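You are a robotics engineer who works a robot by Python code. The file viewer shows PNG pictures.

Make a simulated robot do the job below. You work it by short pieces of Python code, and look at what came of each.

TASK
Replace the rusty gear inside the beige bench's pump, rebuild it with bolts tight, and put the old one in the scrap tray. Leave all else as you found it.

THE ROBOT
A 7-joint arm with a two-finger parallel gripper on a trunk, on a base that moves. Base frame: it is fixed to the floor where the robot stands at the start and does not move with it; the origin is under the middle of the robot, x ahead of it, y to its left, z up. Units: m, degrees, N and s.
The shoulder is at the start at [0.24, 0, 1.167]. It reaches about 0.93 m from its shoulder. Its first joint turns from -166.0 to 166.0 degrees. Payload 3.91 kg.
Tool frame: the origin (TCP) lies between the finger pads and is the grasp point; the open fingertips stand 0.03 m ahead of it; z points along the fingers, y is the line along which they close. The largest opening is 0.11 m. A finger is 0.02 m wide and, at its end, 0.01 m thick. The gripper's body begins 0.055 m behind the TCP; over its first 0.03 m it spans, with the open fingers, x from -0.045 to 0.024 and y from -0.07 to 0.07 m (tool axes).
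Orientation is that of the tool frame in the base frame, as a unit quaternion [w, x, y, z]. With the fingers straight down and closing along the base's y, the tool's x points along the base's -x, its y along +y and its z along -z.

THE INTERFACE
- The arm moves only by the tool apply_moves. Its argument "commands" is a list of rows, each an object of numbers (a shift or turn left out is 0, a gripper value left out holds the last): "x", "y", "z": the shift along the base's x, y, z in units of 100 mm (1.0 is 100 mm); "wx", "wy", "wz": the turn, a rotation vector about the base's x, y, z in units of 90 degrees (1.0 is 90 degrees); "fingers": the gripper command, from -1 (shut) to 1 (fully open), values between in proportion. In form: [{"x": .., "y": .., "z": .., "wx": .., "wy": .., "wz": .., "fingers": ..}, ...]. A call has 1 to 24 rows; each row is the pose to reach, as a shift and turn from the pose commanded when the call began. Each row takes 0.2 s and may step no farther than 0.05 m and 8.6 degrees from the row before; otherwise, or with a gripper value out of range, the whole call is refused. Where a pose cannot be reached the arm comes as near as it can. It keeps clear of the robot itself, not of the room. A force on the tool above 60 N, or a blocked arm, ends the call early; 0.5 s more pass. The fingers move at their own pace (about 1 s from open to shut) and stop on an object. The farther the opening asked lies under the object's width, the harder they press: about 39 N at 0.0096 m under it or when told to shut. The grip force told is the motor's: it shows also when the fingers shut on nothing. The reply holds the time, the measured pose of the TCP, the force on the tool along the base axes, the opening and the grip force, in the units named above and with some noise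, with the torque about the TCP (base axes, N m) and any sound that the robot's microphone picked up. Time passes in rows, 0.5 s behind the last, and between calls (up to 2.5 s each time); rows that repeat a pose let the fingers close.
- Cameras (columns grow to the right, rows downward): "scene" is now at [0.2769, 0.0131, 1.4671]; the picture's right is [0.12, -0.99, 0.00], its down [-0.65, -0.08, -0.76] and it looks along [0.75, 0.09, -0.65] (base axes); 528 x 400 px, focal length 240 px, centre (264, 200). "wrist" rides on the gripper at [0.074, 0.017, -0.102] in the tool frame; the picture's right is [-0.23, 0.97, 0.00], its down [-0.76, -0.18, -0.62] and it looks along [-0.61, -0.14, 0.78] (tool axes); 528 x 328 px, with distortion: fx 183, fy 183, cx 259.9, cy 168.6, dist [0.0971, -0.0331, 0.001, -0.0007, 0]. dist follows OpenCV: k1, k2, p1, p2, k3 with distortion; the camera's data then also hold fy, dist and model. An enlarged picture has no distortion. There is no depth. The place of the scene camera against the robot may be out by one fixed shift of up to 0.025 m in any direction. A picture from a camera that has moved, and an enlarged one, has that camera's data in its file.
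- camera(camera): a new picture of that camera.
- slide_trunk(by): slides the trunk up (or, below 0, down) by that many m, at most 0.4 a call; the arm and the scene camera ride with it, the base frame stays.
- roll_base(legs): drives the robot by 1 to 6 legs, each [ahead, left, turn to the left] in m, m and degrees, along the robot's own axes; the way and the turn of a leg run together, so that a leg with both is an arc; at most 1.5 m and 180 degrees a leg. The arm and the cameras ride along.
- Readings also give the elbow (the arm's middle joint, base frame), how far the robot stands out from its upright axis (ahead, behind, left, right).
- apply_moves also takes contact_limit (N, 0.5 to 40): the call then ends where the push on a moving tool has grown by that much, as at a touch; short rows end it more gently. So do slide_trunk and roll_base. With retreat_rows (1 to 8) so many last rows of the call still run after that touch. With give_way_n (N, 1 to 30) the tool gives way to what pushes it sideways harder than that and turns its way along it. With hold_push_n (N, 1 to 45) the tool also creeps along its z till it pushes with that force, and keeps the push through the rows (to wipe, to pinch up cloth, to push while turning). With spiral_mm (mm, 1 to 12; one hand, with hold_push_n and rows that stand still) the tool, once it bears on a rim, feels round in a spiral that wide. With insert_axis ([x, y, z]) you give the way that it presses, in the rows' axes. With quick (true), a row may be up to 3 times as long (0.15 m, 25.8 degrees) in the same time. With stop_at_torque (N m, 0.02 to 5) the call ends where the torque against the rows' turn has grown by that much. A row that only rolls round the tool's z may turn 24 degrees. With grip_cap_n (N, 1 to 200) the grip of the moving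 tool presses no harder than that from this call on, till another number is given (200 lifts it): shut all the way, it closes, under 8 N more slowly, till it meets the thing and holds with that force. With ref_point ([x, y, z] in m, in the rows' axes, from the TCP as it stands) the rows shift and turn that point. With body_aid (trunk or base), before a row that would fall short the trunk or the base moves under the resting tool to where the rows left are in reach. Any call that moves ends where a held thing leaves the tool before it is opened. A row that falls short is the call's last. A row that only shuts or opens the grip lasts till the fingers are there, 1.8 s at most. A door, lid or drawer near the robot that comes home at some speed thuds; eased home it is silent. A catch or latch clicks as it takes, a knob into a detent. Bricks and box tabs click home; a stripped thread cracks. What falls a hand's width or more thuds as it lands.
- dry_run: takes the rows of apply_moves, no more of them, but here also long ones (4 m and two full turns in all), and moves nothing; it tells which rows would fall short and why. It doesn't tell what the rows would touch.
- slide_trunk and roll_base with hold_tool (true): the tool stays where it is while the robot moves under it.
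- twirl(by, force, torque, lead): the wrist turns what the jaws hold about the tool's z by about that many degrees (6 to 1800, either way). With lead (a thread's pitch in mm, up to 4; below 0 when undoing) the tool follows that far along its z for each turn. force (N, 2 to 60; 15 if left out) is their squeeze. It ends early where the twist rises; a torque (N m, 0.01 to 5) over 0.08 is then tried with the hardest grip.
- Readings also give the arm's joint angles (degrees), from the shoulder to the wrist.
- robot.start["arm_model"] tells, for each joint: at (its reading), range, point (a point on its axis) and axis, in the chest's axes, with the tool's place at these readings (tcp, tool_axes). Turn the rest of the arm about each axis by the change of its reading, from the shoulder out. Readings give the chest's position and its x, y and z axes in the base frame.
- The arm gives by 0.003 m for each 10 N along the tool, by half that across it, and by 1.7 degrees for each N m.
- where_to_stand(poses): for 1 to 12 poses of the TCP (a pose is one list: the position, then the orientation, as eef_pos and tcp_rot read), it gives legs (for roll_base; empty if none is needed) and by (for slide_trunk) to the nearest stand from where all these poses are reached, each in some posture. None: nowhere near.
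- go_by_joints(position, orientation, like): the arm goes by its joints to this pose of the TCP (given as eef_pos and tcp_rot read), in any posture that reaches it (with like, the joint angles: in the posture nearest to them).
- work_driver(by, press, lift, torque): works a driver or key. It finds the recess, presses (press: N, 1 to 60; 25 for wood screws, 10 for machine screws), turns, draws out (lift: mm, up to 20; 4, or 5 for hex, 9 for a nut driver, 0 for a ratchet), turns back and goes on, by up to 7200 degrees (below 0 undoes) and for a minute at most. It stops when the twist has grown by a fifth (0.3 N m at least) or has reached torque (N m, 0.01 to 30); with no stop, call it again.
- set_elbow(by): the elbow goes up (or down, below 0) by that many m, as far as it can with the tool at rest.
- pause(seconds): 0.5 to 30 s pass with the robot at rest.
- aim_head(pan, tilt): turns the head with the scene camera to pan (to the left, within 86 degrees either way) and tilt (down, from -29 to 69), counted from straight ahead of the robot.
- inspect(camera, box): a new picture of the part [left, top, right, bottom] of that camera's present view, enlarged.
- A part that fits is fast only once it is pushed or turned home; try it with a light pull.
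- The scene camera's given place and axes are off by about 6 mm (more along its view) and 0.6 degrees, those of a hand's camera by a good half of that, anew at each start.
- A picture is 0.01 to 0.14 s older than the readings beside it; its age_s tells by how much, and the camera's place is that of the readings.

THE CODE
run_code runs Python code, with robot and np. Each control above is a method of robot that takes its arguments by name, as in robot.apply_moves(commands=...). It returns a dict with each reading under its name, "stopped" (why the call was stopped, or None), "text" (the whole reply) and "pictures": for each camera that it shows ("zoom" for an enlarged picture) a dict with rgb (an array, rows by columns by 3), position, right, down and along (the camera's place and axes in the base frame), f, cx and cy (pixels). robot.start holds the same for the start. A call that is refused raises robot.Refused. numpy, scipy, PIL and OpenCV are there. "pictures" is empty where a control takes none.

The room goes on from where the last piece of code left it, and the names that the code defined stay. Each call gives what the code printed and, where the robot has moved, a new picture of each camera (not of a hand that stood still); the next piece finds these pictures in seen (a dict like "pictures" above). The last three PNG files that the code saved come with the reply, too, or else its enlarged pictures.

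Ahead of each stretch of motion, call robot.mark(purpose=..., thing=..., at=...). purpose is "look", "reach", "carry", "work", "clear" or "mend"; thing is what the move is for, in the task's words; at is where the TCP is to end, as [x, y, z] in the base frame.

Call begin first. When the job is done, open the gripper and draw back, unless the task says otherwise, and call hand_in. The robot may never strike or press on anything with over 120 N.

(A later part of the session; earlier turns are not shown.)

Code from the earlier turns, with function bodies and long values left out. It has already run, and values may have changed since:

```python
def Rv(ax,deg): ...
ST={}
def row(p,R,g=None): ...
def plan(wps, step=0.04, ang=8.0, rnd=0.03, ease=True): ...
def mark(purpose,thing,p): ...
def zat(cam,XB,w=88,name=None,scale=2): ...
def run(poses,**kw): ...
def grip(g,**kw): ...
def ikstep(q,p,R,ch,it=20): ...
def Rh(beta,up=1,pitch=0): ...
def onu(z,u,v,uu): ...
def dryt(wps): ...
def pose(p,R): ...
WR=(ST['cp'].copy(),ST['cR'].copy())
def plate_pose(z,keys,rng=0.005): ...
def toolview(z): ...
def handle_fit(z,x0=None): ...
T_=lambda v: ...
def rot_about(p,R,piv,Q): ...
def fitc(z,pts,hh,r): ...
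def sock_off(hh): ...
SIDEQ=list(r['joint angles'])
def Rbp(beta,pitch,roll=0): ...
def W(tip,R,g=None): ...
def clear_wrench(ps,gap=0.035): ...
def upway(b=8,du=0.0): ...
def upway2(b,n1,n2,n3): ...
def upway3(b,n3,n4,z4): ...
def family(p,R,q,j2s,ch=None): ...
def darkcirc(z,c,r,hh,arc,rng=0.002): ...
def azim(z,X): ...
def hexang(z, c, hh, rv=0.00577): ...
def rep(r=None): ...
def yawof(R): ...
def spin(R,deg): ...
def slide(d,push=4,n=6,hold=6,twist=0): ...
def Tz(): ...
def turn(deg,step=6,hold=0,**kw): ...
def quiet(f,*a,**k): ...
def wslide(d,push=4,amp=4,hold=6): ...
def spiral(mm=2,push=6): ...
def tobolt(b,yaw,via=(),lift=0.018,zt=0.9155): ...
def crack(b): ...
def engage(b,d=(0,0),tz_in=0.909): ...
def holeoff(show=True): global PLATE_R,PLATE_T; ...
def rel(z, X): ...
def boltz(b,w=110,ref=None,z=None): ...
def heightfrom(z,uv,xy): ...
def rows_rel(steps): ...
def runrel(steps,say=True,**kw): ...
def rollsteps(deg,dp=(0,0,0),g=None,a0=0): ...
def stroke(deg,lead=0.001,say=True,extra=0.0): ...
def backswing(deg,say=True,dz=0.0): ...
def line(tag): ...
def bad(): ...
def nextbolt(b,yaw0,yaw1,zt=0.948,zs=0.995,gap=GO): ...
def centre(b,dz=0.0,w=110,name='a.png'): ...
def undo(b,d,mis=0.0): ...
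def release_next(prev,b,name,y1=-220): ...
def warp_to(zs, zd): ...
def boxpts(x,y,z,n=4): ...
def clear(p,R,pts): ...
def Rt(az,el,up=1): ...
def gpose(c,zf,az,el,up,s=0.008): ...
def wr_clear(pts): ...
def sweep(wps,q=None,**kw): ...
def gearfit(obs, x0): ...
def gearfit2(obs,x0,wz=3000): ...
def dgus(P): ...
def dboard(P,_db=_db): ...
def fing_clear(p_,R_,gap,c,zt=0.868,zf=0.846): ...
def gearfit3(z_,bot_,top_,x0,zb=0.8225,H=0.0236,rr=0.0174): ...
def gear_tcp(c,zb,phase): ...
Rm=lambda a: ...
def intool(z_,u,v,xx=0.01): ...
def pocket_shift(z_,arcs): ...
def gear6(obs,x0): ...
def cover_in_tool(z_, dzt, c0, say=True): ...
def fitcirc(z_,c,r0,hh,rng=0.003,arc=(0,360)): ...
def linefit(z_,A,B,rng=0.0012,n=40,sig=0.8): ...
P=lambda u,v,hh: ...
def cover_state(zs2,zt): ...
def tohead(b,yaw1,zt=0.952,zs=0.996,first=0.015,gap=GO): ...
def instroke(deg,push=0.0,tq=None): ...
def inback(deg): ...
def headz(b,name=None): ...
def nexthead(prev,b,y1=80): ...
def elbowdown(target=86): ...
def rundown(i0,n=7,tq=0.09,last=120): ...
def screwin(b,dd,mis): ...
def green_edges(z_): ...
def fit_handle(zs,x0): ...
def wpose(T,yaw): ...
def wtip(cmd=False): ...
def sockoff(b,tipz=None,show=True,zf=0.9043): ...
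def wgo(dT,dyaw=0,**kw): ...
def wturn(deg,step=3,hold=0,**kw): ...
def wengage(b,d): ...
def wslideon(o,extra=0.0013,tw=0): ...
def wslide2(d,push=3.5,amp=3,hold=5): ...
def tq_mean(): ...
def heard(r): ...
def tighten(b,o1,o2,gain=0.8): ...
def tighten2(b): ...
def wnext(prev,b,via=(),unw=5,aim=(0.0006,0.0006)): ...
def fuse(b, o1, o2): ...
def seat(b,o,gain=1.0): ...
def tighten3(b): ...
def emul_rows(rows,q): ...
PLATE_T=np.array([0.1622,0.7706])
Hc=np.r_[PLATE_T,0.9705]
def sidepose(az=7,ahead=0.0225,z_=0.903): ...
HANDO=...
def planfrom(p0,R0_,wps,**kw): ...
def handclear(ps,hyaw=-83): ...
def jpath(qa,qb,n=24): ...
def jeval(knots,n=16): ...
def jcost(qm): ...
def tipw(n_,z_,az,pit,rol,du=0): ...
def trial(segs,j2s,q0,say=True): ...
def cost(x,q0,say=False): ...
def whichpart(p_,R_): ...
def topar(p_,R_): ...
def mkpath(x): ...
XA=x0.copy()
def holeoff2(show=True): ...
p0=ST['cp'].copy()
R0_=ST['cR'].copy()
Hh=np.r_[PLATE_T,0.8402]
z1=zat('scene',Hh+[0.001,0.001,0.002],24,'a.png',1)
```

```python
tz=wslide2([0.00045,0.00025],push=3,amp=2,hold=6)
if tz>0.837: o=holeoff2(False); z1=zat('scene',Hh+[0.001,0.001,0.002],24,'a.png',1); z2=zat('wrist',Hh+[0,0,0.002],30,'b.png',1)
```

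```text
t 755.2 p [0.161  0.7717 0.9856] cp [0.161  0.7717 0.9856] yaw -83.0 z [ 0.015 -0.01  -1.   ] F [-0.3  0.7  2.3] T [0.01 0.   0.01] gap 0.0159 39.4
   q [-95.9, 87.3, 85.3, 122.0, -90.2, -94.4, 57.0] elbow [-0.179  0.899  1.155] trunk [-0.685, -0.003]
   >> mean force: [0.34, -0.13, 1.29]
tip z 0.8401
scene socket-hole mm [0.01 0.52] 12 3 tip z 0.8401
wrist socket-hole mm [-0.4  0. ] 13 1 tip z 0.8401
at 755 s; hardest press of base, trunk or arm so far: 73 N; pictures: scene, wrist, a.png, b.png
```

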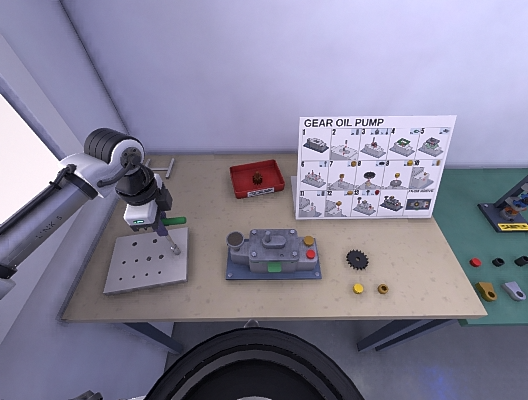

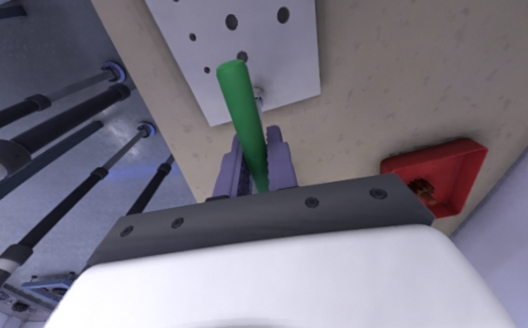

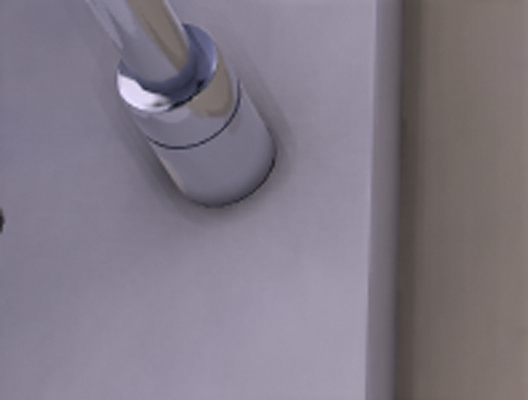

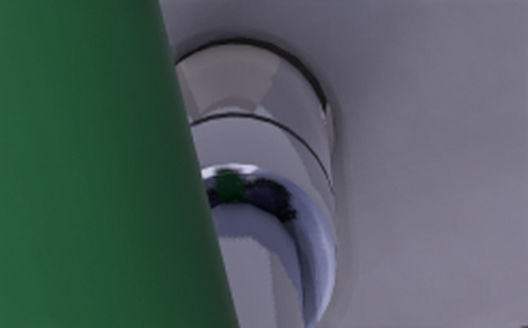

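```python
tz=wslide2([0.0007,0.0],push=3,amp=3,hold=6)
if tz>0.837: o=holeoff2(False); z1=zat('scene',Hh+[0.001,0.001,0.002],24,'a.png',1); z2=zat('wrist',Hh+[0,0,0.002],30,'b.png',1)
```

```text
t 758.1 p [0.1636 0.7703 0.9749] cp [0.1636 0.7703 0.9749] yaw -83.0 z [ 0.016 -0.009 -1.   ] F [-0.1 -0.4 -1.2] T [-0.03 -0.01 -0.01] gap 0.0159 39.1
   q [-95.8, 86.2, 86.2, 121.8, -88.8, -94.3, 57.1] elbow [-0.178  0.897  1.148] trunk [-0.685, -0.003]
   >> mean force: [0.08, -0.06, -1.7]
tip z 0.8293
at 758 s; hardest press of base, trunk or arm so far: 73 N; pictures: scene, wrist
```

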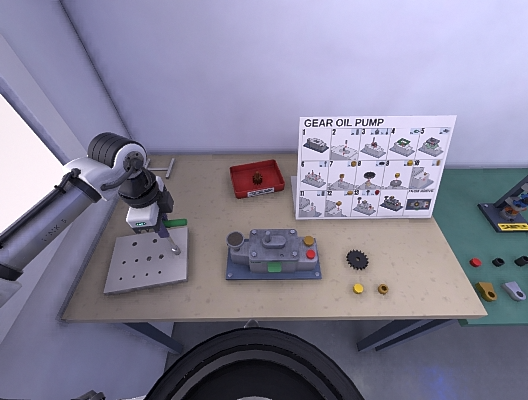

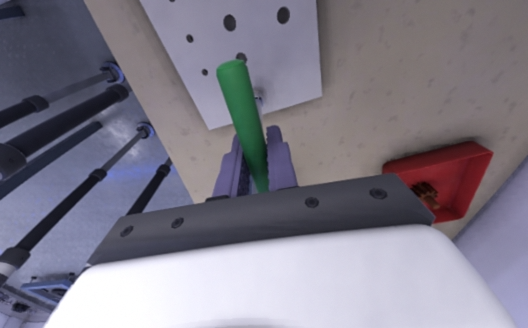

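```python
p0=ST['cp'].copy(); R0_=ST['cR'].copy()
r=run([(p0+[-0.0003,0,-dz],R0_,None) for dz in (0.0015,0.003,0.0045,0.006,0.0075)],contact_limit=4)
print(wtip(), Hc)
print(np.array(XA).reshape(-1,6).round(3))
print(HANDO.round(3))
```

```text
track err mm [-1.  -0.2  2.7] deg [ 0.03 -0.03 -0.01]
t 759.3 p [0.1623 0.7702 0.9701] cp [0.1633 0.7703 0.9674] yaw -83.0 z [ 0.016 -0.009 -1.   ] F [-0.5  0.2  0.9] T [-0.02  0.07  0.04] gap 0.0159 39.0
   q [-96.0, 85.7, 86.8, 122.0, -88.1, -94.0, 57.2] elbow [-0.177  0.899  1.144] trunk [-0.685, -0.003]
[0.1625 0.7705 0.8245] [0.1622 0.7706 0.9705]
[[  0.095   0.79    1.02   64.121  76.256 -37.26 ]
 [  0.117   0.9     0.964  63.016  42.679 -36.999]
 [  0.129   0.915   0.961  50.157  15.22  -28.442]
 [  0.125   0.849   0.936  25.3     0.833 -11.633]]
[[-0.01   0.022 -0.055  0.   ]
 [-0.01   0.022 -0.013  0.   ]
 [-0.01   0.022  0.03   0.   ]
 ...
 [ 0.     0.    -0.184  0.04 ]
 [ 0.     0.    -0.2    0.04 ]
 [ 0.     0.    -0.205  0.052]]
at 759 s; hardest press of base, trunk or arm so far: 73 N; pictures: scene, wrist
```

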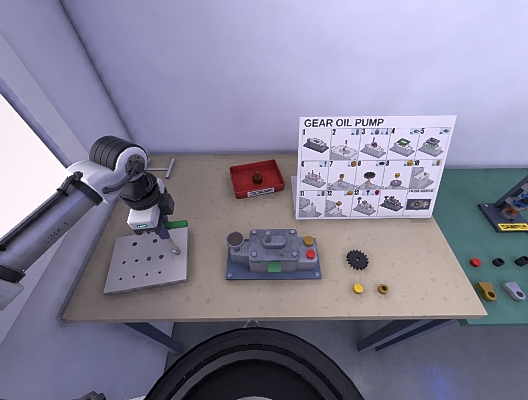

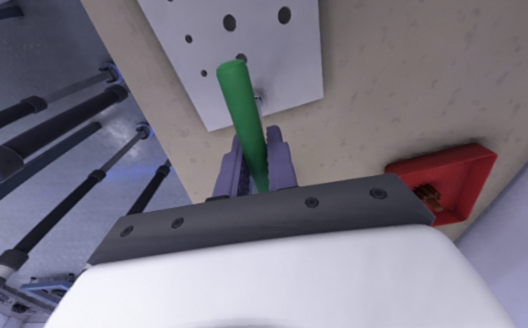

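```python
ST['cp']=ST['p'].copy()+[0.0005,0,0]
pA=ST['cp'].copy(); RA=ST['cR'].copy()
def mk2(x,zup=1.03):
    return [(np.r_[pA[:2],zup],RA,0.045)]+mkpath(x)
wps=mk2(XA); ps=plan(wps)
cl=handclear(ps); em=emul_rows(ps,np.array(ST['r']['joint angles']))
for i,(p_,c_,e_) in enumerate(zip(ps,cl,em)):
    print(i,p_[0].round(3),round(c_,3),whichpart(p_[0],p_[1])[0::2],e_[0].round(),round(e_[1],4),'elb',e_[2][3].round(2),'wr',e_[2][5].round(2))
```

```text
0 [0.163 0.77  0.994] 0.015 (np.float64(0.015), np.float64(0.017)) [-96.  87.  84. 122. -91. -95.  57.] 0.0 elb [-0.18  0.9   1.16] wr [0.16 0.77 1.2 ]
1 [0.151 0.774 1.025] 0.02 (np.float64(0.02), np.float64(0.024)) [-97.  90.  80. 124. -93. -97.  56.] 0.0 elb [-0.19  0.9   1.17] wr [0.15 0.77 1.23]
2 [0.119 0.783 1.023] 0.018 (np.float64(0.018), np.float64(0.024)) [-104.   91.   81.  132.  -88.  -96.   53.] 0.0 elb [-0.23  0.89  1.18] wr [0.1  0.76 1.23]
3 [0.1   0.801 1.014] 0.017 (np.float64(0.017), np.float64(0.04)) [-109.   91.   83.  137.  -79.  -95.   52.] 0.0 elb [-0.26  0.89  1.18] wr [0.07 0.75 1.21]
4 [0.102 0.825 1.002] 0.007 (np.float64(0.007), np.float64(0.06)) [-111.   91.   87.  138.  -68.  -92.   52.] 0.0 elb [-0.27  0.88  1.18] wr [0.06 0.75 1.19]
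5 [0.107 0.85  0.989] 0.022 (np.float64(0.022), np.float64(0.067)) [-112.   90.   92.  139.  -57.  -89.   52.] 0.0 elb [-0.28  0.88  1.17] wr [0.06 0.75 1.16]
6 [0.112 0.876 0.976] 0.034 (np.float64(0.034), np.float64(0.055)) [-113.   90.   97.  138.  -44.  -86.   51.] 0.0 elb [-0.29  0.88  1.17] wr [0.05 0.76 1.13]
7 [0.117 0.895 0.967] 0.024 (np.float64(0.024), np.float64(0.053)) [-114.   89.  102.  138.  -32.  -83.   49.] 0.0 elb [-0.29  0.88  1.16] wr [0.05 0.76 1.1 ]
8 [0.12  0.903 0.964] 0.016 (np.float64(0.016), np.float64(0.05)) [-115.   89.  107.  139.  -21.  -80.   49.] 0.0 elb [-0.3   0.88  1.15] wr [0.04 0.76 1.08]
9 [0.123 0.907 0.963] 0.013 (np.float64(0.013), np.float64(0.048)) [-116.   89.  111.  139.  -10.  -77.   49.] 0.0 elb [-0.31  0.87  1.15] wr [0.03 0.76 1.06]
10 [0.126 0.91  0.961] 0.014 (np.float64(0.014), np.float64(0.048)) [-117.   88.  115.  139.    1.  -74.   49.] 0.0 elb [-0.31  0.87  1.15] wr [0.01 0.76 1.04]
11 [0.127 0.907 0.959] 0.008 (np.float64(0.008), np.float64(0.051)) [-118.   87.  120.  138.   13.  -71.   48.] 0.0 elb [-0.32  0.87  1.14] wr [0.   0.75 1.02]
12 [0.128 0.9   0.956] 0.013 (np.float64(0.013), np.float64(0.048)) [-120.   87.  124.  138.   23.  -67.   48.] 0.0 elb [-0.33  0.86  1.14] wr [-0.01  0.76  1.  ]
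13 [0.128 0.888 0.951] 0.02 (np.float64(0.02), np.float64(0.045)) [-121.   88.  128.  137.   33.  -62.   47.] 0.0 elb [-0.34  0.86  1.14] wr [-0.03  0.76  0.98]
14 [0.127 0.873 0.945] 0.014 (np.float64(0.014), np.float64(0.045)) [-122.   87.  131.  136.   44.  -58.   45.] 0.0 elb [-0.35  0.85  1.13] wr [-0.04  0.76  0.96]
15 [0.125 0.858 0.94 ] 0.015 (np.float64(0.015), np.float64(0.051)) [-123.   87.  134.  135.   54.  -55.   44.] 0.0 elb [-0.35  0.85  1.13] wr [-0.05  0.76  0.95]
16 [0.123 0.837 0.932] 0.016 (np.float64(0.016), np.float64(0.039)) [-124.   87.  137.  134.   65.  -52.   41.] 0.0 elb [-0.36  0.85  1.13] wr [-0.07  0.76  0.93]
17 [0.118 0.807 0.92 ] 0.005 (np.float64(0.029), np.float64(0.005)) [-124.   87.  141.  134.   74.  -49.   40.] 0.0 elb [-0.36  0.84  1.13] wr [-0.08  0.75  0.92]
18 [0.112 0.776 0.908] 0.015 (np.float64(0.046), np.float64(0.015)) [-124.   87.  144.  134.   83.  -47.   39.] 0.0 elb [-0.36  0.84  1.13] wr [-0.09  0.74  0.91]
19 [0.11  0.764 0.903] 0.016 (np.float64(0.054), np.float64(0.027)) [-124.   87.  145.  134.   87.  -46.   39.] 0.0 elb [-0.36  0.84  1.13] wr [-0.09  0.74  0.9 ]
at 759 s; hardest press of base, trunk or arm so far: 73 N; pictures: none, as the robot has not moved
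```

```python
import time as _t
ps_,Rs_=sidepose()
def mk3(x):
    wps=[(np.r_[pA[:2],1.03],RA,0.045)]
    for k in range(len(x)//6):
        n_,u_,z_,az,pit,rol=x[6*k:6*k+6]; wps.append((np.array([n_,u_,z_]),Rbp(az,pit,rol),None))
    return wps+[(ps_-Rs_[:,2]*0.022,Rs_,None)]
sh=np.array([-0.176,0.535,1.167])
def cost(x):
    ps=plan(mk3(x),step=0.015,ang=4,ease=False)
    cl=handclear(ps[4:])
    wr=np.array([p_-R_[:,2]*0.205 for p_,R_,_ in ps]); d=np.linalg.norm(wr-sh,axis=1)
    P=np.array([p[0] for p in ps]); L=np.linalg.norm(np.diff(P,axis=0),axis=1).sum()
    dx=(x-XA0)/sc
    return np.sum(np.maximum(0.018-cl,0)**2)*2e4+np.sum(np.maximum(dmin-d,0)**2)*2e4+L*0.8+0.004*np.sum(dx**2)
XA0=np.array(XA,float); sc=np.tile([0.01,0.01,0.01,4,4,4],4)
ps=plan(mk3(XA0),step=0.015,ang=4,ease=False); wr=np.array([p_-R_[:,2]*0.205 for p_,R_,_ in ps]); d=np.linalg.norm(wr-sh,axis=1); print(d.round(3)); dmin=d.min()
rng=np.random.default_rng(0); x=XA0.copy(); c=cost(x); print(c); t0=_t.time(); n_it=0
while _t.time()-t0<40:
    y=x+sc*rng.normal(size=24)*0.5*(rng.random(24)<0.2); cy=cost(y); n_it+=1
    if cy<c: x,c=y,cy
print(n_it,c); XB_=x; print(x.reshape(-1,6).round(3))
ps=plan(mk3(x)); cl=handclear(ps); em=emul_rows(ps,np.array(ST['r']['joint angles']))
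for i,(p_,c_,e_) in enumerate(zip(ps,cl,em)):
    print(i,p_[0].round(3),round(c_,3),e_[0].round(),round(e_[1],4),'elb',e_[2][3].round(2),'wr',e_[2][5].round(2))
```

```text
[0.412 0.413 0.413 0.406 0.387 0.369 0.352 0.339 0.329 0.324 0.322 0.32  0.32  0.32  0.322 0.324 0.323 0.321 0.319 0.318 0.318 0.318 0.319 0.32
 0.322 0.323 0.324 0.325 0.326 0.328 0.331 0.334 0.338 0.341 0.341 0.342 0.343 0.344 0.345 0.346]
25.74995548151573
1332 0.6170315874473478
[[  0.091   0.799   1.029  66.584  73.415 -40.385]
 [  0.117   0.898   0.974  62.773  44.549 -37.839]
 [  0.122   0.928   0.965  49.363  15.657 -29.004]
 [  0.072   0.829   0.935  19.84   -2.216 -10.751]]
0 [0.163 0.77  0.993] 0.015 [-96.  87.  84. 122. -91. -95.  57.] 0.0 elb [-0.18  0.9   1.16] wr [0.16 0.77 1.2 ]
1 [0.154 0.774 1.025] 0.021 [-97.  89.  80. 123. -94. -97.  57.] 0.0 elb [-0.19  0.9   1.17] wr [0.15 0.77 1.23]
2 [0.13  0.783 1.03 ] 0.023 [-102.   91.   80.  129.  -89.  -97.   52.] 0.0 elb [-0.22  0.89  1.18] wr [0.12 0.76 1.23]
3 [0.105 0.796 1.028] 0.027 [-107.   92.   81.  135.  -84.  -96.   48.] 0.0 elb [-0.25  0.89  1.19] wr [0.08 0.75 1.23]
4 [0.096 0.815 1.02 ] 0.024 [-110.   92.   83.  138.  -75.  -94.   47.] 0.0 elb [-0.27  0.88  1.19] wr [0.07 0.75 1.21]
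5 [0.101 0.84  1.006] 0.02 [-112.   92.   88.  139.  -64.  -91.   49.] 0.0 elb [-0.28  0.88  1.18] wr [0.06 0.75 1.19]
6 [0.108 0.865 0.992] 0.039 [-113.   91.   93.  139.  -52.  -87.   50.] 0.0 elb [-0.28  0.88  1.18] wr [0.06 0.76 1.16]
7 [0.114 0.889 0.979] 0.041 [-114.   90.   98.  138.  -40.  -84.   50.] 0.0 elb [-0.29  0.88  1.17] wr [0.05 0.76 1.13]
8 [0.117 0.901 0.974] 0.029 [-115.   90.  103.  138.  -30.  -80.   50.] 0.0 elb [-0.3   0.88  1.16] wr [0.04 0.76 1.11]
9 [0.119 0.909 0.971] 0.022 [-117.   90.  107.  139.  -19.  -77.   50.] 0.0 elb [-0.31  0.87  1.16] wr [0.03 0.76 1.08]
10 [0.12  0.916 0.969] 0.019 [-119.   89.  111.  139.   -8.  -73.   51.] 0.0 elb [-0.32  0.87  1.15] wr [0.02 0.77 1.06]
11 [0.12  0.919 0.966] 0.023 [-121.   88.  115.  138.    4.  -69.   50.] 0.0 elb [-0.33  0.86  1.15] wr [0.   0.77 1.04]
12 [0.118 0.917 0.964] 0.022 [-123.   87.  120.  138.   16.  -65.   49.] 0.0 elb [-0.34  0.85  1.14] wr [-0.01  0.77  1.02]
13 [0.111 0.906 0.959] 0.033 [-126.   87.  124.  138.   27.  -60.   48.] 0.0 elb [-0.36  0.84  1.13] wr [-0.04  0.77  1.  ]
14 [0.102 0.888 0.953] 0.038 [-130.   86.  128.  139.   39.  -54.   47.] 0.0 elb [-0.38  0.83  1.13] wr [-0.06  0.76  0.98]
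15 [0.092 0.869 0.947] 0.027 [-133.   85.  132.  138.   52.  -49.   44.] 0.0 elb [-0.4   0.81  1.12] wr [-0.08  0.76  0.96]
16 [0.083 0.851 0.941] 0.024 [-136.   85.  135.  137.   66.  -44.   39.] 0.0 elb [-0.42  0.8   1.11] wr [-0.1   0.76  0.94]
17 [0.079 0.833 0.935] 0.034 [-138.   84.  138.  136.   80.  -42.   33.] 0.0 elb [-0.42  0.79  1.11] wr [-0.11  0.76  0.93]
18 [0.089 0.805 0.923] 0.03 [-135.   84.  140.  135.   86.  -40.   34.] 0.0 elb [-0.41  0.8   1.11] wr [-0.11  0.75  0.92]
19 [0.11  0.777 0.909] 0.017 [-131.   82.  141.  134.   88.  -38.   39.] 0.0 elb [-0.39  0.81  1.1 ] wr [-0.09  0.74  0.91]
20 [0.118 0.765 0.903] 0.016 [-130.   82.  141.  133.   89.  -38.   41.] 0.0 elb [-0.38  0.82  1.09] wr [-0.09  0.74  0.9 ]
at 759 s; hardest press of base, trunk or arm so far: 73 N; pictures: none, as the robot has not moved
```

```python
def cost2(x):
    ps=plan(mk3(x),step=0.015,ang=4,ease=False)
    cl=handclear(ps[4:])
    wr=np.array([p_-R_[:,2]*0.205 for p_,R_,_ in ps]); d=np.linalg.norm(wr-sh,axis=1)
    azw=np.degrees(np.arctan2(wr[:,1]-sh[1],wr[:,0]-sh[0]))
    P=np.array([p[0] for p in ps]); L=np.linalg.norm(np.diff(P,axis=0),axis=1).sum()
    dx=(x-XA0)/sc
    return np.sum(np.maximum(0.016-cl,0)**2)*2e4+np.sum(np.maximum(dmin-d,0)**2)*2e4+L*0.8+0.004*np.sum(dx**2)+np.sum(np.maximum(azw-azw[-1]-0.5,0)**2)*0.02
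x=XB_.copy(); c=cost2(x); print(c); t0=_t.time()
while _t.time()-t0<45:
    y=x+sc*rng.normal(size=24)*0.5*(rng.random(24)<0.2); cy=cost2(y)
    if cy<c: x,c=y,cy
print(c); XC_=x; print(x.reshape(-1,6).round(3))
ps=plan(mk3(x)); cl=handclear(ps); em=emul_rows(ps,np.array(ST['r']['joint angles']))
for i,(p_,c_,e_) in enumerate(zip(ps,cl,em)):
    print(i,p_[0].round(3),round(c_,3),e_[0].round(),round(e_[1],4),'elb',e_[2][3].round(2),'wr',e_[2][5].round(2))
print(robot.dry_run(commands=[row(*c_) for c_ in ps])['text'])
```

```text
5.7582277516645295
0.4837388393637142
[[  0.094   0.807   1.025  63.79   76.091 -37.264]
 [  0.112   0.904   0.966  64.226  44.746 -36.687]
 [  0.119   0.924   0.955  49.627  14.006 -28.093]
 [  0.089   0.809   0.922  25.846  -2.562 -10.747]]
0 [0.163 0.77  0.994] 0.015 [-96.  87.  84. 122. -91. -95.  57.] 0.0 elb [-0.18  0.9   1.16] wr [0.16 0.77 1.2 ]
1 [0.152 0.776 1.026] 0.021 [-98.  90.  80. 123. -93. -97.  57.] 0.0 elb [-0.19  0.9   1.18] wr [0.15 0.77 1.23]
2 [0.119 0.794 1.027] 0.021 [-104.   91.   80.  130.  -88.  -96.   55.] 0.0 elb [-0.23  0.89  1.18] wr [0.1  0.77 1.23]
3 [0.099 0.816 1.018] 0.02 [-110.   91.   82.  135.  -79.  -94.   55.] 0.0 elb [-0.27  0.89  1.18] wr [0.07 0.76 1.21]
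4 [0.1   0.839 1.005] 0.016 [-112.   90.   87.  137.  -68.  -91.   55.] 0.0 elb [-0.28  0.88  1.18] wr [0.06 0.76 1.19]
5 [0.105 0.864 0.99 ] 0.036 [-113.   90.   92.  137.  -56.  -88.   54.] 0.0 elb [-0.29  0.88  1.17] wr [0.06 0.77 1.16]
6 [0.109 0.888 0.975] 0.04 [-114.   89.   97.  137.  -44.  -85.   53.] 0.0 elb [-0.29  0.88  1.16] wr [0.05 0.77 1.13]
7 [0.112 0.903 0.967] 0.025 [-115.   88.  102.  137.  -32.  -82.   51.] 0.0 elb [-0.3   0.88  1.15] wr [0.04 0.77 1.1 ]
8 [0.114 0.91  0.963] 0.019 [-117.   88.  107.  138.  -21.  -79.   51.] 0.0 elb [-0.31  0.87  1.15] wr [0.03 0.76 1.08]
9 [0.116 0.914 0.96 ] 0.018 [-119.   88.  111.  139.   -9.  -75.   51.] 0.0 elb [-0.32  0.87  1.14] wr [0.02 0.76 1.06]
10 [0.117 0.917 0.958] 0.019 [-120.   87.  116.  138.    3.  -71.   51.] 0.0 elb [-0.33  0.86  1.14] wr [0.   0.76 1.04]
11 [0.117 0.916 0.955] 0.017 [-122.   85.  120.  138.   15.  -68.   50.] 0.0 elb [-0.34  0.85  1.13] wr [-0.01  0.76  1.01]
12 [0.114 0.904 0.95 ] 0.027 [-124.   85.  125.  138.   27.  -64.   49.] 0.0 elb [-0.35  0.85  1.12] wr [-0.03  0.76  0.99]
13 [0.107 0.879 0.942] 0.032 [-126.   84.  131.  138.   40.  -61.   48.] 0.0 elb [-0.36  0.84  1.11] wr [-0.05  0.75  0.97]
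14 [0.1   0.853 0.935] 0.017 [-128.   84.  136.  138.   52.  -59.   47.] 0.0 elb [-0.38  0.83  1.11] wr [-0.07  0.73  0.94]
15 [0.094 0.827 0.927] 0.024 [-129.   83.  141.  138.   65.  -57.   45.] 0.0 elb [-0.38  0.82  1.1 ] wr [-0.08  0.73  0.93]
16 [0.095 0.805 0.92 ] 0.022 [-129.   83.  144.  136.   74.  -54.   43.] 0.0 elb [-0.38  0.82  1.1 ] wr [-0.09  0.72  0.91]
17 [0.103 0.788 0.913] 0.017 [-127.   85.  144.  135.   79.  -51.   42.] 0.0 elb [-0.37  0.83  1.11] wr [-0.09  0.73  0.91]
18 [0.114 0.772 0.906] 0.017 [-124.   86.  145.  134.   84.  -48.   41.] 0.0 elb [-0.36  0.84  1.12] wr [-0.09  0.74  0.9 ]
19 [0.118 0.765 0.903] 0.016 [-122.   87.  145.  133.   85.  -47.   40.] 0.0 elb [-0.35  0.85  1.12] wr [-0.09  0.74  0.9 ]
would fall short: row 17, 18, 19, 20 (row 17: the arm would meet the robot's body; short by 0.023 m and 8.0 degrees; another posture of the arm reaches the last pose; with body_aid the robot looks for a place from which the rows are in reach)
at 759 s; hardest press of base, trunk or arm so far: 73 N; pictures: scene, wrist
```

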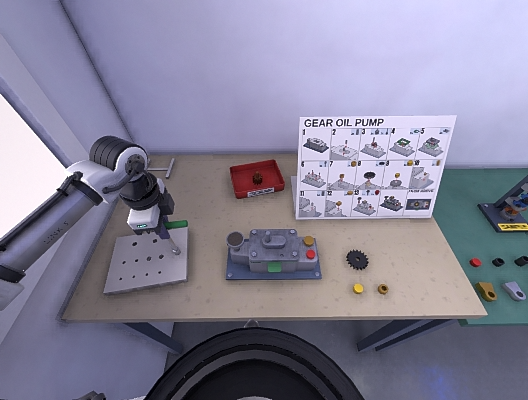

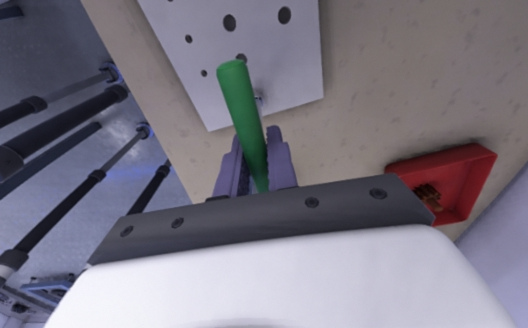

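```python
for nm,x in (('XA',XA0),('XB',XB_),('mid',(XA0+XB_)/2),('midC',(XA0+XC_)/2)):
    ps=plan(mk3(x)); print(nm,len(ps),handclear(ps).min().round(3),robot.dry_run(commands=[row(*c_) for c_ in ps])['text'])
print(SIDEQ)
```

```text
XA 20 0.004 would fall short: row 19, 20 (row 19: the arm would meet the robot's body; short by 0.009 m and 2.0 degrees; another posture of the arm reaches the last pose; with body_aid the robot looks for a place from which the rows are in reach)
XB 21 0.015 would fall short: row 18, 19, 20, 21 (row 18: the arm would meet the robot's body; short by 0.021 m and 8.0 degrees; another posture of the arm reaches the last pose; with body_aid the robot looks for a place from which the rows are in reach)
mid 20 0.01 would fall short: row 18, 19, 20 (row 18: the arm would meet the robot's body; short by 0.014 m and 3.0 degrees; another posture of the arm reaches the last pose; with body_aid the robot looks for a place from which the rows are in reach)
midC 20 0.005 would fall short: row 18, 19, 20 (row 18: the arm would meet the robot's body; short by 0.007 m and 2.0 degrees; another posture of the arm reaches the last pose; with body_aid the robot looks for a place from which the rows are in reach)
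[-115.1, 88.4, 144.5, 131.4, 83.6, -54.8, 39.2]
at 759 s; hardest press of base, trunk or arm so far: 73 N; pictures: scene, wrist
```

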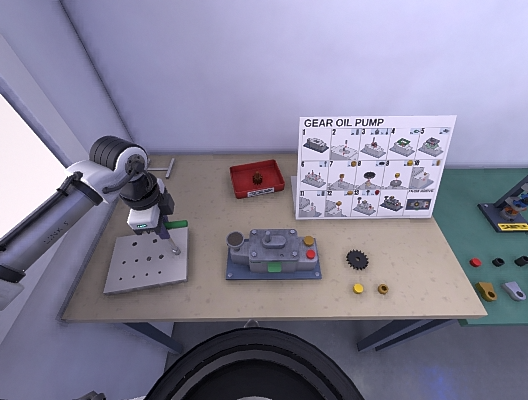

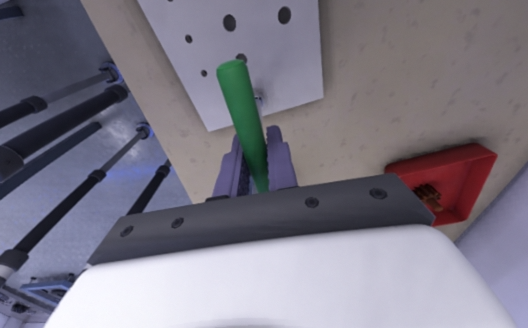

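```python
def mk4(x,az):
    ps_,Rs_=sidepose(az); R1=Rv([0,0,1],az-7)@RA
    wps=[(np.r_[pA[:2],1.03],R1,0.045)]
    for k in range(len(x)//6):
        n_,u_,z_,a_,pit,rol=x[6*k:6*k+6]; wps.append((np.array([n_,u_,z_]),Rbp(a_,pit,rol),None))
    return wps+[(ps_-Rs_[:,2]*0.022,Rs_,None)]
def rotx(x,da):
    y=x.reshape(-1,6).copy(); Rz=Rv([0,0,1],da)[:2,:2]; y[:,:2]=PLATE_T+(y[:,:2]-PLATE_T)@Rz.T; y[:,3]+=da; return y.ravel()
for az in (0,-5,-10):
  for nm,x in (('XB',XB_),('XC',XC_)):
    wps=mk4(rotx(x,az-7),az); ps=plan(wps); ps_,Rs_=sidepose(az); ps.append((ps_,Rs_,None))
    umax=max(((p_+HANDO[:,:3]@R_.T)[:,1]+HANDO[:,3]).max() for p_,R_,_ in ps)
    em=emul_rows(ps,np.array(ST['r']['joint angles']))
    print(az,nm,len(ps),handclear(ps[2:-1],-90+az).min().round(3),'umax',umax.round(3),em[-1][0].round(),'j4max',max(e[0][3] for e in em).round(),robot.dry_run(commands=[row(*c_) for c_ in ps])['text'][:150])
```

```text
0 XB 22 0.016 umax 0.967 [-158.   50.  130.  129.   58.   15.   86.] j4max 137.0 would fall short: row 13, 18, 19, 20, 21 (row 13: the arm would meet the robot's body; short by 0.002 m and 4.0 degrees; the last pose is in reach wit
0 XC 21 0.016 umax 0.966 [-136.   72.  133.  129.  112.  -19.   20.] j4max 136.0 would fall short: row 17, 18, 19, 20 (row 17: the arm would meet the robot's body; short by 0.019 m and 6.0 degrees; the last pose is in reach with th
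-5 XB 22 0.016 umax 0.969 [-158.   48.  126.  126.   58.   23.   84.] j4max 136.0 would fall short: row 12, 18, 19, 20, 21 (row 12: the arm would meet the robot's body; short by 0.002 m and 4.0 degrees; the last pose is in reach wit
-5 XC 21 0.016 umax 0.968 [-156.   50.  126.  126.   55.   22.   87.] j4max 135.0 would fall short: row 11, 17, 18, 19, 20 (row 11: the arm would meet the robot's body; short by 0.004 m and 8.0 degrees; the last pose is in reach wit
-10 XB 22 0.016 umax 0.97 [-148.   56.  124.  124.   35.   22.  102.] j4max 135.0 would fall short: row 11, 14 (row 11: the arm would meet the robot's body; short by 0.003 m and 3.0 degrees; the last pose is in reach with the trunk 
-10 XC 22 0.016 umax 0.968 [-150.   54.  123.  124.   43.   24.   95.] j4max 133.0 would fall short: row 11, 19 (row 11: the arm would meet the robot's body; short by 0.003 m and 4.0 degrees; the last pose is in reach with the trunk
at 759 s; hardest press of base, trunk or arm so far: 73 N; pictures: scene, wrist
```

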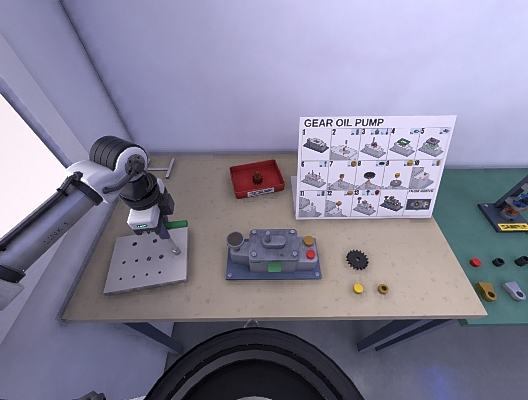

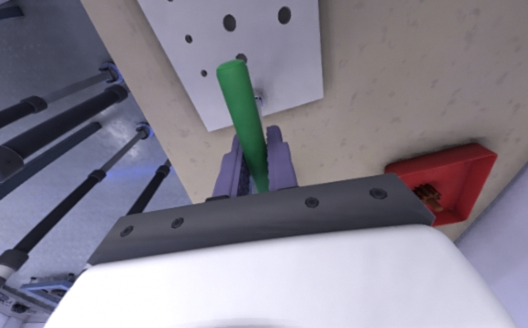

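```python
def sidep(pit,z_=0.903,ahead=0.0225):
    R_=Rbp(7,pit,0); return np.r_[PLATE_T,z_]-R_[:,2]*ahead,R_
def mk5(x,pit):
    ps_,Rs_=sidep(pit)
    wps=[(np.r_[pA[:2],1.03],RA,0.045)]
    for k in range(len(x)//6):
        n_,u_,z_,a_,p_,rol=x[6*k:6*k+6]; wps.append((np.array([n_,u_,z_]),Rbp(a_,p_,rol),None))
    return wps+[(ps_-Rs_[:,2]*0.015,Rs_,None)]
def cost3(x,pit,nlim):
    ps=plan(mk5(x,pit),step=0.012,ang=4,ease=False)
    cl=handclear(ps[5:]); need=np.full(len(cl),0.015); need[-9:]=0.009
    wr=np.array([p_-R_[:,2]*0.205 for p_,R_,_ in ps]); d=np.linalg.norm(wr-sh,axis=1)
    P=np.array([p[0] for p in ps]); L=np.linalg.norm(np.diff(P,axis=0),axis=1).sum()
    dx=(x-XA0)/sc
    return np.sum(np.maximum(need-cl,0)**2)*2e4+np.sum(np.maximum(0.316-d,0)**2)*2e4+L*0.8+0.003*np.sum(dx**2)+np.sum(np.maximum(nlim-wr[:,0],0)**2)*4e4
SOL={}
for pit in (0,7):
    x=XC_.copy(); c=cost3(x,pit,-0.079); t0=_t.time()
    while _t.time()-t0<30:
        y=x+sc*rng.normal(size=24)*0.5*(rng.random(24)<0.2); cy=cost3(y,pit,-0.079)
        if cy<c: x,c=y,cy
    SOL[pit]=x; ps=plan(mk5(x,pit)); ps.append(sidep(pit)+(None,)); em=emul_rows(ps,np.array(ST['r']['joint angles']))
    print(pit,c,x.reshape(-1,6).round(3),handclear(ps).round(3),em[-1][0].round(),'j4max',max(e[0][3] for e in em).round(),robot.dry_run(commands=[row(*c_) for c_ in ps])['text'][:250])
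```

```text
0 0.7235238406666245 [[  0.091   0.81    1.022  67.818  75.835 -39.163]
 [  0.123   0.905   0.965  61.411  47.824 -36.43 ]
 [  0.117   0.919   0.958  39.88    6.075 -28.191]
 [  0.099   0.78    0.904  36.892  -2.752  -2.601]] [0.015 0.021 0.019 0.02  0.016 0.033 0.042 0.027 0.022 0.021 0.024 0.024 0.027 0.033 0.029 0.017 0.021 0.008 0.011 0.011 0.015 0.016 0.016] [-120.   85.  142.  132.   82.  -45.   42.] j4max 139.0 would fall short: row 18, 19, 20, 21, 22, 23 (row 18: the arm would meet the robot's body; short by 0.018 m and 5.0 degrees; the last pose is in reach with the trunk moved by -0.45 m; with body_aid the robot looks for a place from which the rows are 
7 0.6889003984145708 [[  0.106   0.803   1.028  65.263  70.284 -33.604]
 [  0.12    0.919   0.971  66.62   43.836 -41.074]
 [  0.113   0.935   0.961  43.743  13.516 -24.196]
 [  0.101   0.782   0.903  32.623  -1.94    1.949]] [0.015 0.022 0.022 0.023 0.017 0.03  0.047 0.029 0.025 0.02  0.023 0.03  0.03  0.032 0.034 0.023 0.028 0.008 0.01  0.01  0.015 0.018 0.018] [-112.   95.  144.  135.   69.  -50.   44.] j4max 139.0 would fall short: row 18, 19, 20, 21, 22 (row 18: the arm would meet the robot's body; short by 0.015 m and 3.0 degrees; the last pose is in reach with the trunk moved by -0.4 m; with body_aid the robot looks for a place from which the rows are in re
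at 759 s; hardest press of base, trunk or arm so far: 73 N; pictures: scene, wrist
```

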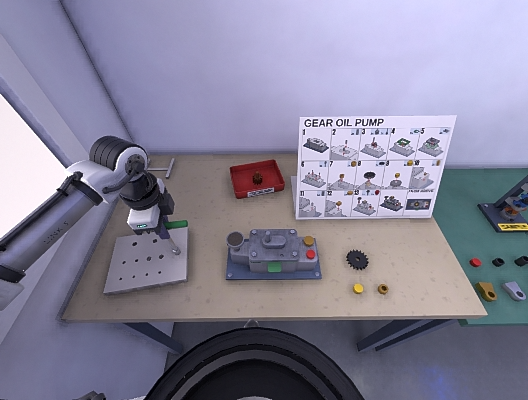

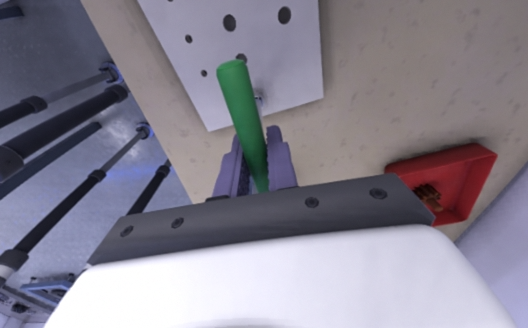

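```python
def mk6(x,z_,pit=0):
    ps_,Rs_=sidep(pit,z_)
    wps=[(np.r_[pA[:2],1.03],RA,0.045)]
    for k in range(len(x)//6):
        n_,u_,zz,a_,p_,rol=x[6*k:6*k+6]; wps.append((np.array([n_,u_,zz]),Rbp(a_,p_,rol),None))
    return wps+[(ps_-Rs_[:,2]*0.017,Rs_,None)]
def cost4(x,z_):
    ps=plan(mk6(x,z_),step=0.012,ang=4,ease=False)
    cl=handclear(ps[5:]); need=np.full(len(cl),0.016); need[-9:]=0.011
    wr=np.array([p_-R_[:,2]*0.205 for p_,R_,_ in ps]); d=np.linalg.norm(wr-sh,axis=1)
    P=np.array([p[0] for p in ps]); L=np.linalg.norm(np.diff(P,axis=0),axis=1).sum()
    dx=(x-XA0)/sc
    return np.sum(np.maximum(need-cl,0)**2)*2e4+np.sum(np.maximum(0.316-d,0)**2)*2e4+L*0.8+0.003*np.sum(dx**2)+(np.sum(np.maximum(-0.085-wr[:,0],0)**2)+np.sum(np.maximum(z_-wr[:,2],0)**2)+np.sum(np.maximum(0.735-wr[:,1],0)**2))*4e4
for z_ in (0.922,0.93):
    x=XC_.copy(); c=cost4(x,z_); t0=_t.time()
    while _t.time()-t0<35:
        y=x+sc*rng.normal(size=24)*0.5*(rng.random(24)<0.2); cy=cost4(y,z_)
        if cy<c: x,c=y,cy
    SOL[z_]=x; ps=plan(mk6(x,z_)); ps.append(sidep(0,z_)+(None,)); em=emul_rows(ps,np.array(ST['r']['joint angles']))
    print(z_,c,x.reshape(-1,6).round(3),handclear(ps).round(3),em[-1][0].round(),'j4max',max(e[0][3] for e in em).round(),robot.dry_run(commands=[row(*c_) for c_ in ps])['text'][:250])
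```

```text
0.922 0.801695977644476 [[  0.084   0.803   1.019  65.475  77.467 -33.248]
 [  0.108   0.907   0.964  64.625  47.145 -38.094]
 [  0.115   0.919   0.942  47.568  15.838 -27.212]
 [  0.1     0.815   0.926  23.769   2.285  -4.395]] [0.015 0.02  0.018 0.023 0.018 0.039 0.039 0.025 0.02  0.022 0.017 0.02  0.03  0.034 0.025 0.019 0.025 0.009 0.011 0.019 0.019] [-124.   84.  139.  134.   80.  -41.   44.] j4max 139.0 every row is in reach
0.93 0.8773338382825174 [[  0.09    0.801   1.03   59.809  77.967 -37.493]
 [  0.118   0.905   0.971  60.959  44.994 -43.221]
 [  0.123   0.934   0.959  48.91   16.685 -19.874]
 [  0.099   0.823   0.927  25.594   2.335  -5.524]] [0.015 0.022 0.024 0.026 0.017 0.028 0.044 0.036 0.027 0.019 0.017 0.021 0.017 0.021 0.034 0.028 0.017 0.024 0.008 0.011 0.019 0.019] [-125.   84.  137.  135.   79.  -39.   45.] j4max 139.0 every row is in reach
at 759 s; hardest press of base, trunk or arm so far: 73 N; pictures: scene, wrist
```

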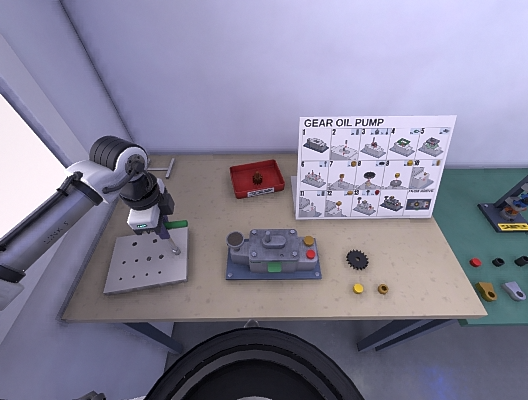

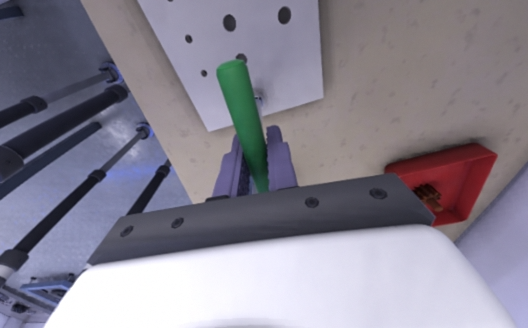

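```python
mark('clear','wrench',ST['p'])
r=grip(0.045)
z1=zat('scene',np.r_[PLATE_T,0.91],130,'a.png',2)
```

```text
track err mm [-1.1  0.7 -2.3] deg [ 0.04 -0.   -0.01]
t 760.1 p [0.1617 0.7708 0.9678] cp [0.1628 0.7702 0.9701] yaw -83.0 z [ 0.016 -0.009 -1.   ] F [ 0.7 -0.   0. ] T [-0.    0.01 -0.03] gap 0.0446 0.2
   q [-96.0, 85.6, 87.0, 122.0, -87.9, -93.9, 57.1] elbow [-0.179  0.897  1.147] trunk [-0.685, -0.003]
   >> mean force: [-0.09, -0.03, 0.99]
at 760 s; hardest press of base, trunk or arm so far: 73 N; pictures: scene, wrist, a.png
```

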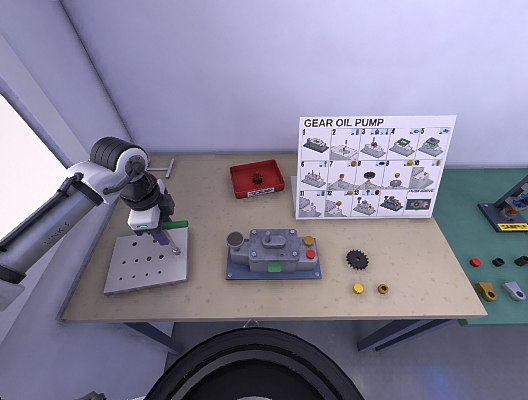

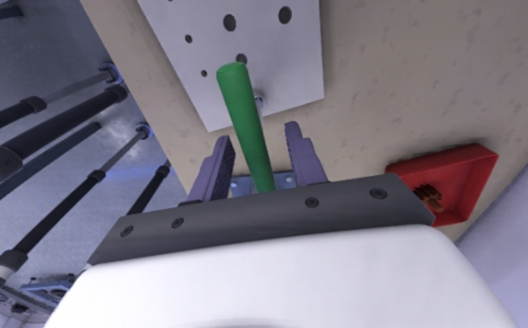

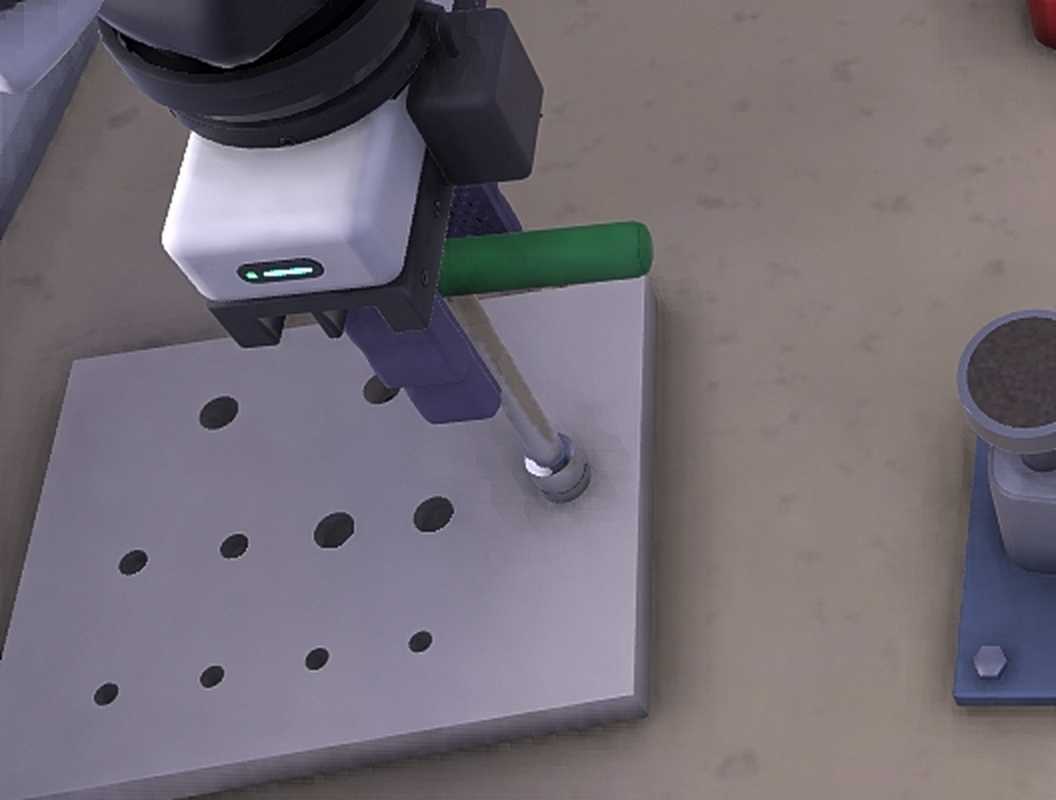

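```python
ST['K']=0.0
ZG=0.922; x=SOL[ZG]; ps_,Rs_=sidep(0,ZG)
ps=plan(mk6(x,ZG),step=0.032,ang=7.5)
print(len(ps),handclear(ps).round(3))
d=robot.dry_run(commands=[row(*c_) for c_ in ps])['text'] if len(ps)<=24 else 'long'; print(d)
if d.startswith('every'):
    mark('reach','wrench',ps_); r=run(ps); heard(r)
```

```text
22 [0.016 0.019 0.018 0.02  0.022 0.019 0.039 0.041 0.026 0.021 0.021 0.018 0.018 0.025 0.035 0.031 0.021 0.021 0.025 0.008 0.011 0.019]
would fall short: row 20 (row 20: the arm would meet the robot's body; short by 0.005 m and 1.0 degrees; the last pose is in reach with the trunk moved by -0.45 m; with body_aid the robot looks for a place from which the rows are in reach)
at 760 s; hardest press of base, trunk or arm so far: 73 N; pictures: scene, wrist
```

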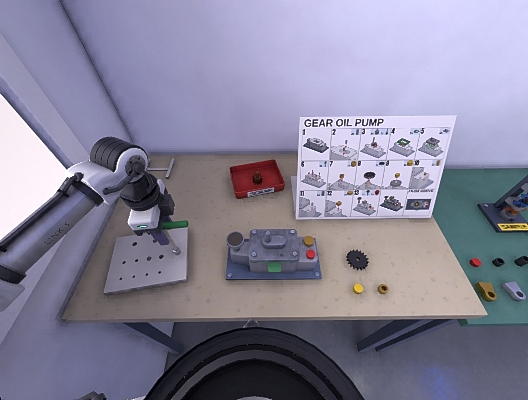

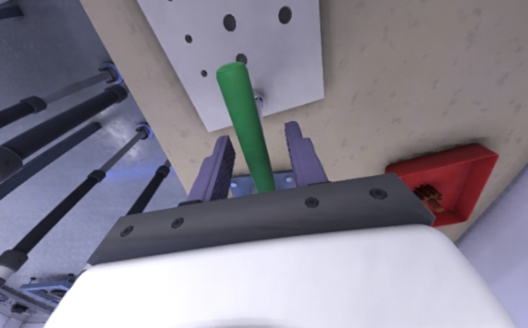

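```python
ZG=0.93; x=SOL[ZG]; ps_,Rs_=sidep(0,ZG)
for st,an in ((0.04,8),(0.034,7.5),(0.036,7.2)):
    ps=plan(mk6(x,ZG),step=st,ang=an)
    print(len(ps),handclear(ps).min().round(3),robot.dry_run(commands=[row(*c_) for c_ in ps])['text'][:200] if len(ps)<=24 else 'long')
gp,Rw=WR; print(gp,Rw.round(2))
ps=plan(mk6(x,ZG)); em=emul_rows(ps+[(ps_,Rs_,None)],np.array(ST['r']['joint angles'])); q1=em[-1][0]
gp2=gp+[0,0.005,0]
carry=[(ps_+[0.002,0,0.026],Rs_,None),(ps_+[0.10,0,0.10],Rh(18),None),(gp2+[-0.005,-0.02,0.09],Rw,None),(gp2,Rw,None)]
pc=planfrom(ps_,Rs_,carry); em=emul_rows(pc,q1)
for i,(p_,e_) in enumerate(zip(pc,em)):
    tip=p_[0]+p_[1]@np.array([-(ZG-0.8245),0,0.0225])
    print(i,p_[0].round(3),'tip',tip.round(3),e_[0].round(),round(e_[1],4),'elb',e_[2][3].round(2),'wr',e_[2][5].round(2))
rows_=ps[1::2]+[(ps_,Rs_,None)]+[pc[0]]+pc[1::2]; print(len(rows_)); print(robot.dry_run(commands=[row(*c_) for c_ in rows_[:24]])['text'])
```

```text
21 0.008 every row is in reach
22 0.008 every row is in reach
23 0.007 every row is in reach
[0.3653 0.885  0.8543] [[-0.1  1.   0. ]
 [ 1.   0.1  0. ]
 [ 0.   0.  -1. ]]
0 [0.144 0.768 0.953] tip [0.167 0.771 0.848] [-125.   87.  135.  138.   74.  -39.   47.] 0.0 elb [-0.36  0.84  1.13] wr [-0.06  0.74  0.95]
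1 [0.174 0.768 0.98 ] tip [0.196 0.772 0.875] [-120.   87.  129.  140.   59.  -43.   58.] 0.0 elb [-0.33  0.86  1.13] wr [-0.03  0.73  0.98]
2 [0.206 0.768 1.004] tip [0.227 0.773 0.899] [-113.   87.  124.  141.   46.  -50.   66.] 0.0 elb [-0.29  0.88  1.13] wr [0.01 0.72 1.  ]
3 [0.239 0.772 1.022] tip [0.26  0.779 0.916] [-107.   87.  119.  139.   35.  -56.   71.] 0.0 elb [-0.25  0.89  1.14] wr [0.04 0.71 1.02]
4 [0.248 0.777 1.021] tip [0.262 0.774 0.914] [-104.   88.  115.  139.   23.  -61.   72.] 0.0 elb [-0.23  0.89  1.14] wr [0.06 0.7  1.04]
5 [0.257 0.783 1.018] tip [0.265 0.77  0.911] [-101.   89.  112.  139.   11.  -65.   73.] 0.0 elb [-0.21  0.89  1.15] wr [0.08 0.69 1.06]
6 [0.266 0.79  1.012] tip [0.268 0.767 0.906] [-98.  89. 109. 137.   1. -68.  73.] 0.0 elb [-0.19  0.9   1.16] wr [0.09 0.69 1.07]
7 [0.274 0.797 1.006] tip [0.272 0.764 0.903] [-95.  90. 105. 134. -10. -70.  72.] 0.0 elb [-0.18  0.9   1.16] wr [0.12 0.7  1.09]
8 [0.283 0.804 1.   ] tip [0.276 0.761 0.901] [-93.  90. 102. 131. -20. -72.  72.] 0.0 elb [-0.16  0.9   1.16] wr [0.14 0.7  1.1 ]
9 [0.291 0.811 0.994] tip [0.282 0.758 0.9  ] [-91.  90. 100. 127. -29. -74.  72.] 0.0 elb [-0.15  0.9   1.16] wr [0.16 0.71 1.11]
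10 [0.3   0.819 0.988] tip [0.289 0.756 0.9  ] [-88.  90.  97. 123. -38. -75.  73.] 0.0 elb [-0.13  0.89  1.17] wr [0.18 0.72 1.13]
11 [0.308 0.826 0.981] tip [0.297 0.754 0.902] [-86.  89.  95. 117. -46. -77.  73.] 0.0 elb [-0.11  0.89  1.16] wr [0.21 0.73 1.14]
12 [0.317 0.833 0.975] tip [0.307 0.753 0.904] [-83.  89.  93. 111. -54. -79.  74.] 0.0 elb [-0.1   0.89  1.16] wr [0.24 0.75 1.14]
13 [0.325 0.84  0.969] tip [0.317 0.753 0.907] [-80.  88.  92. 105. -61. -81.  76.] 0.0 elb [-0.08  0.88  1.16] wr [0.26 0.77 1.15]
14 [0.334 0.847 0.963] tip [0.328 0.754 0.91 ] [-78.  87.  90.  97. -67. -83.  77.] 0.0 elb [-0.06  0.88  1.16] wr [0.29 0.79 1.15]
15 [0.342 0.855 0.957] tip [0.341 0.756 0.914] [-75.  86.  89.  89. -73. -86.  78.] 0.0 elb [-0.05  0.87  1.15] wr [0.31 0.81 1.16]
16 [0.349 0.861 0.95 ] tip [0.353 0.759 0.916] [-71.  86.  88.  81. -78. -88.  80.] 0.0 elb [-0.03  0.86  1.15] wr [0.33 0.84 1.15]
17 [0.355 0.867 0.942] tip [0.365 0.762 0.918] [-68.  85.  87.  72. -83. -91.  81.] 0.0 elb [-0.01  0.85  1.14] wr [0.35 0.86 1.15]
18 [0.362 0.878 0.909] tip [0.373 0.773 0.886] [-66.  82.  88.  67. -82. -89.  84.] 0.0 elb [0.   0.85 1.13] wr [0.36 0.88 1.11]
19 [0.364 0.887 0.87 ] tip [0.375 0.782 0.847] [-65.  80.  89.  63. -80. -86.  86.] 0.0 elb [0.01 0.84 1.11] wr [0.36 0.89 1.07]
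20 [0.365 0.89  0.854] tip [0.376 0.785 0.832] [-64.  79.  90.  61. -80. -84.  87.] 0.0 elb [0.01 0.84 1.1 ] wr [0.37 0.89 1.06]
22
every row is in reach
at 760 s; hardest press of base, trunk or arm so far: 73 N; pictures: scene, wrist
```

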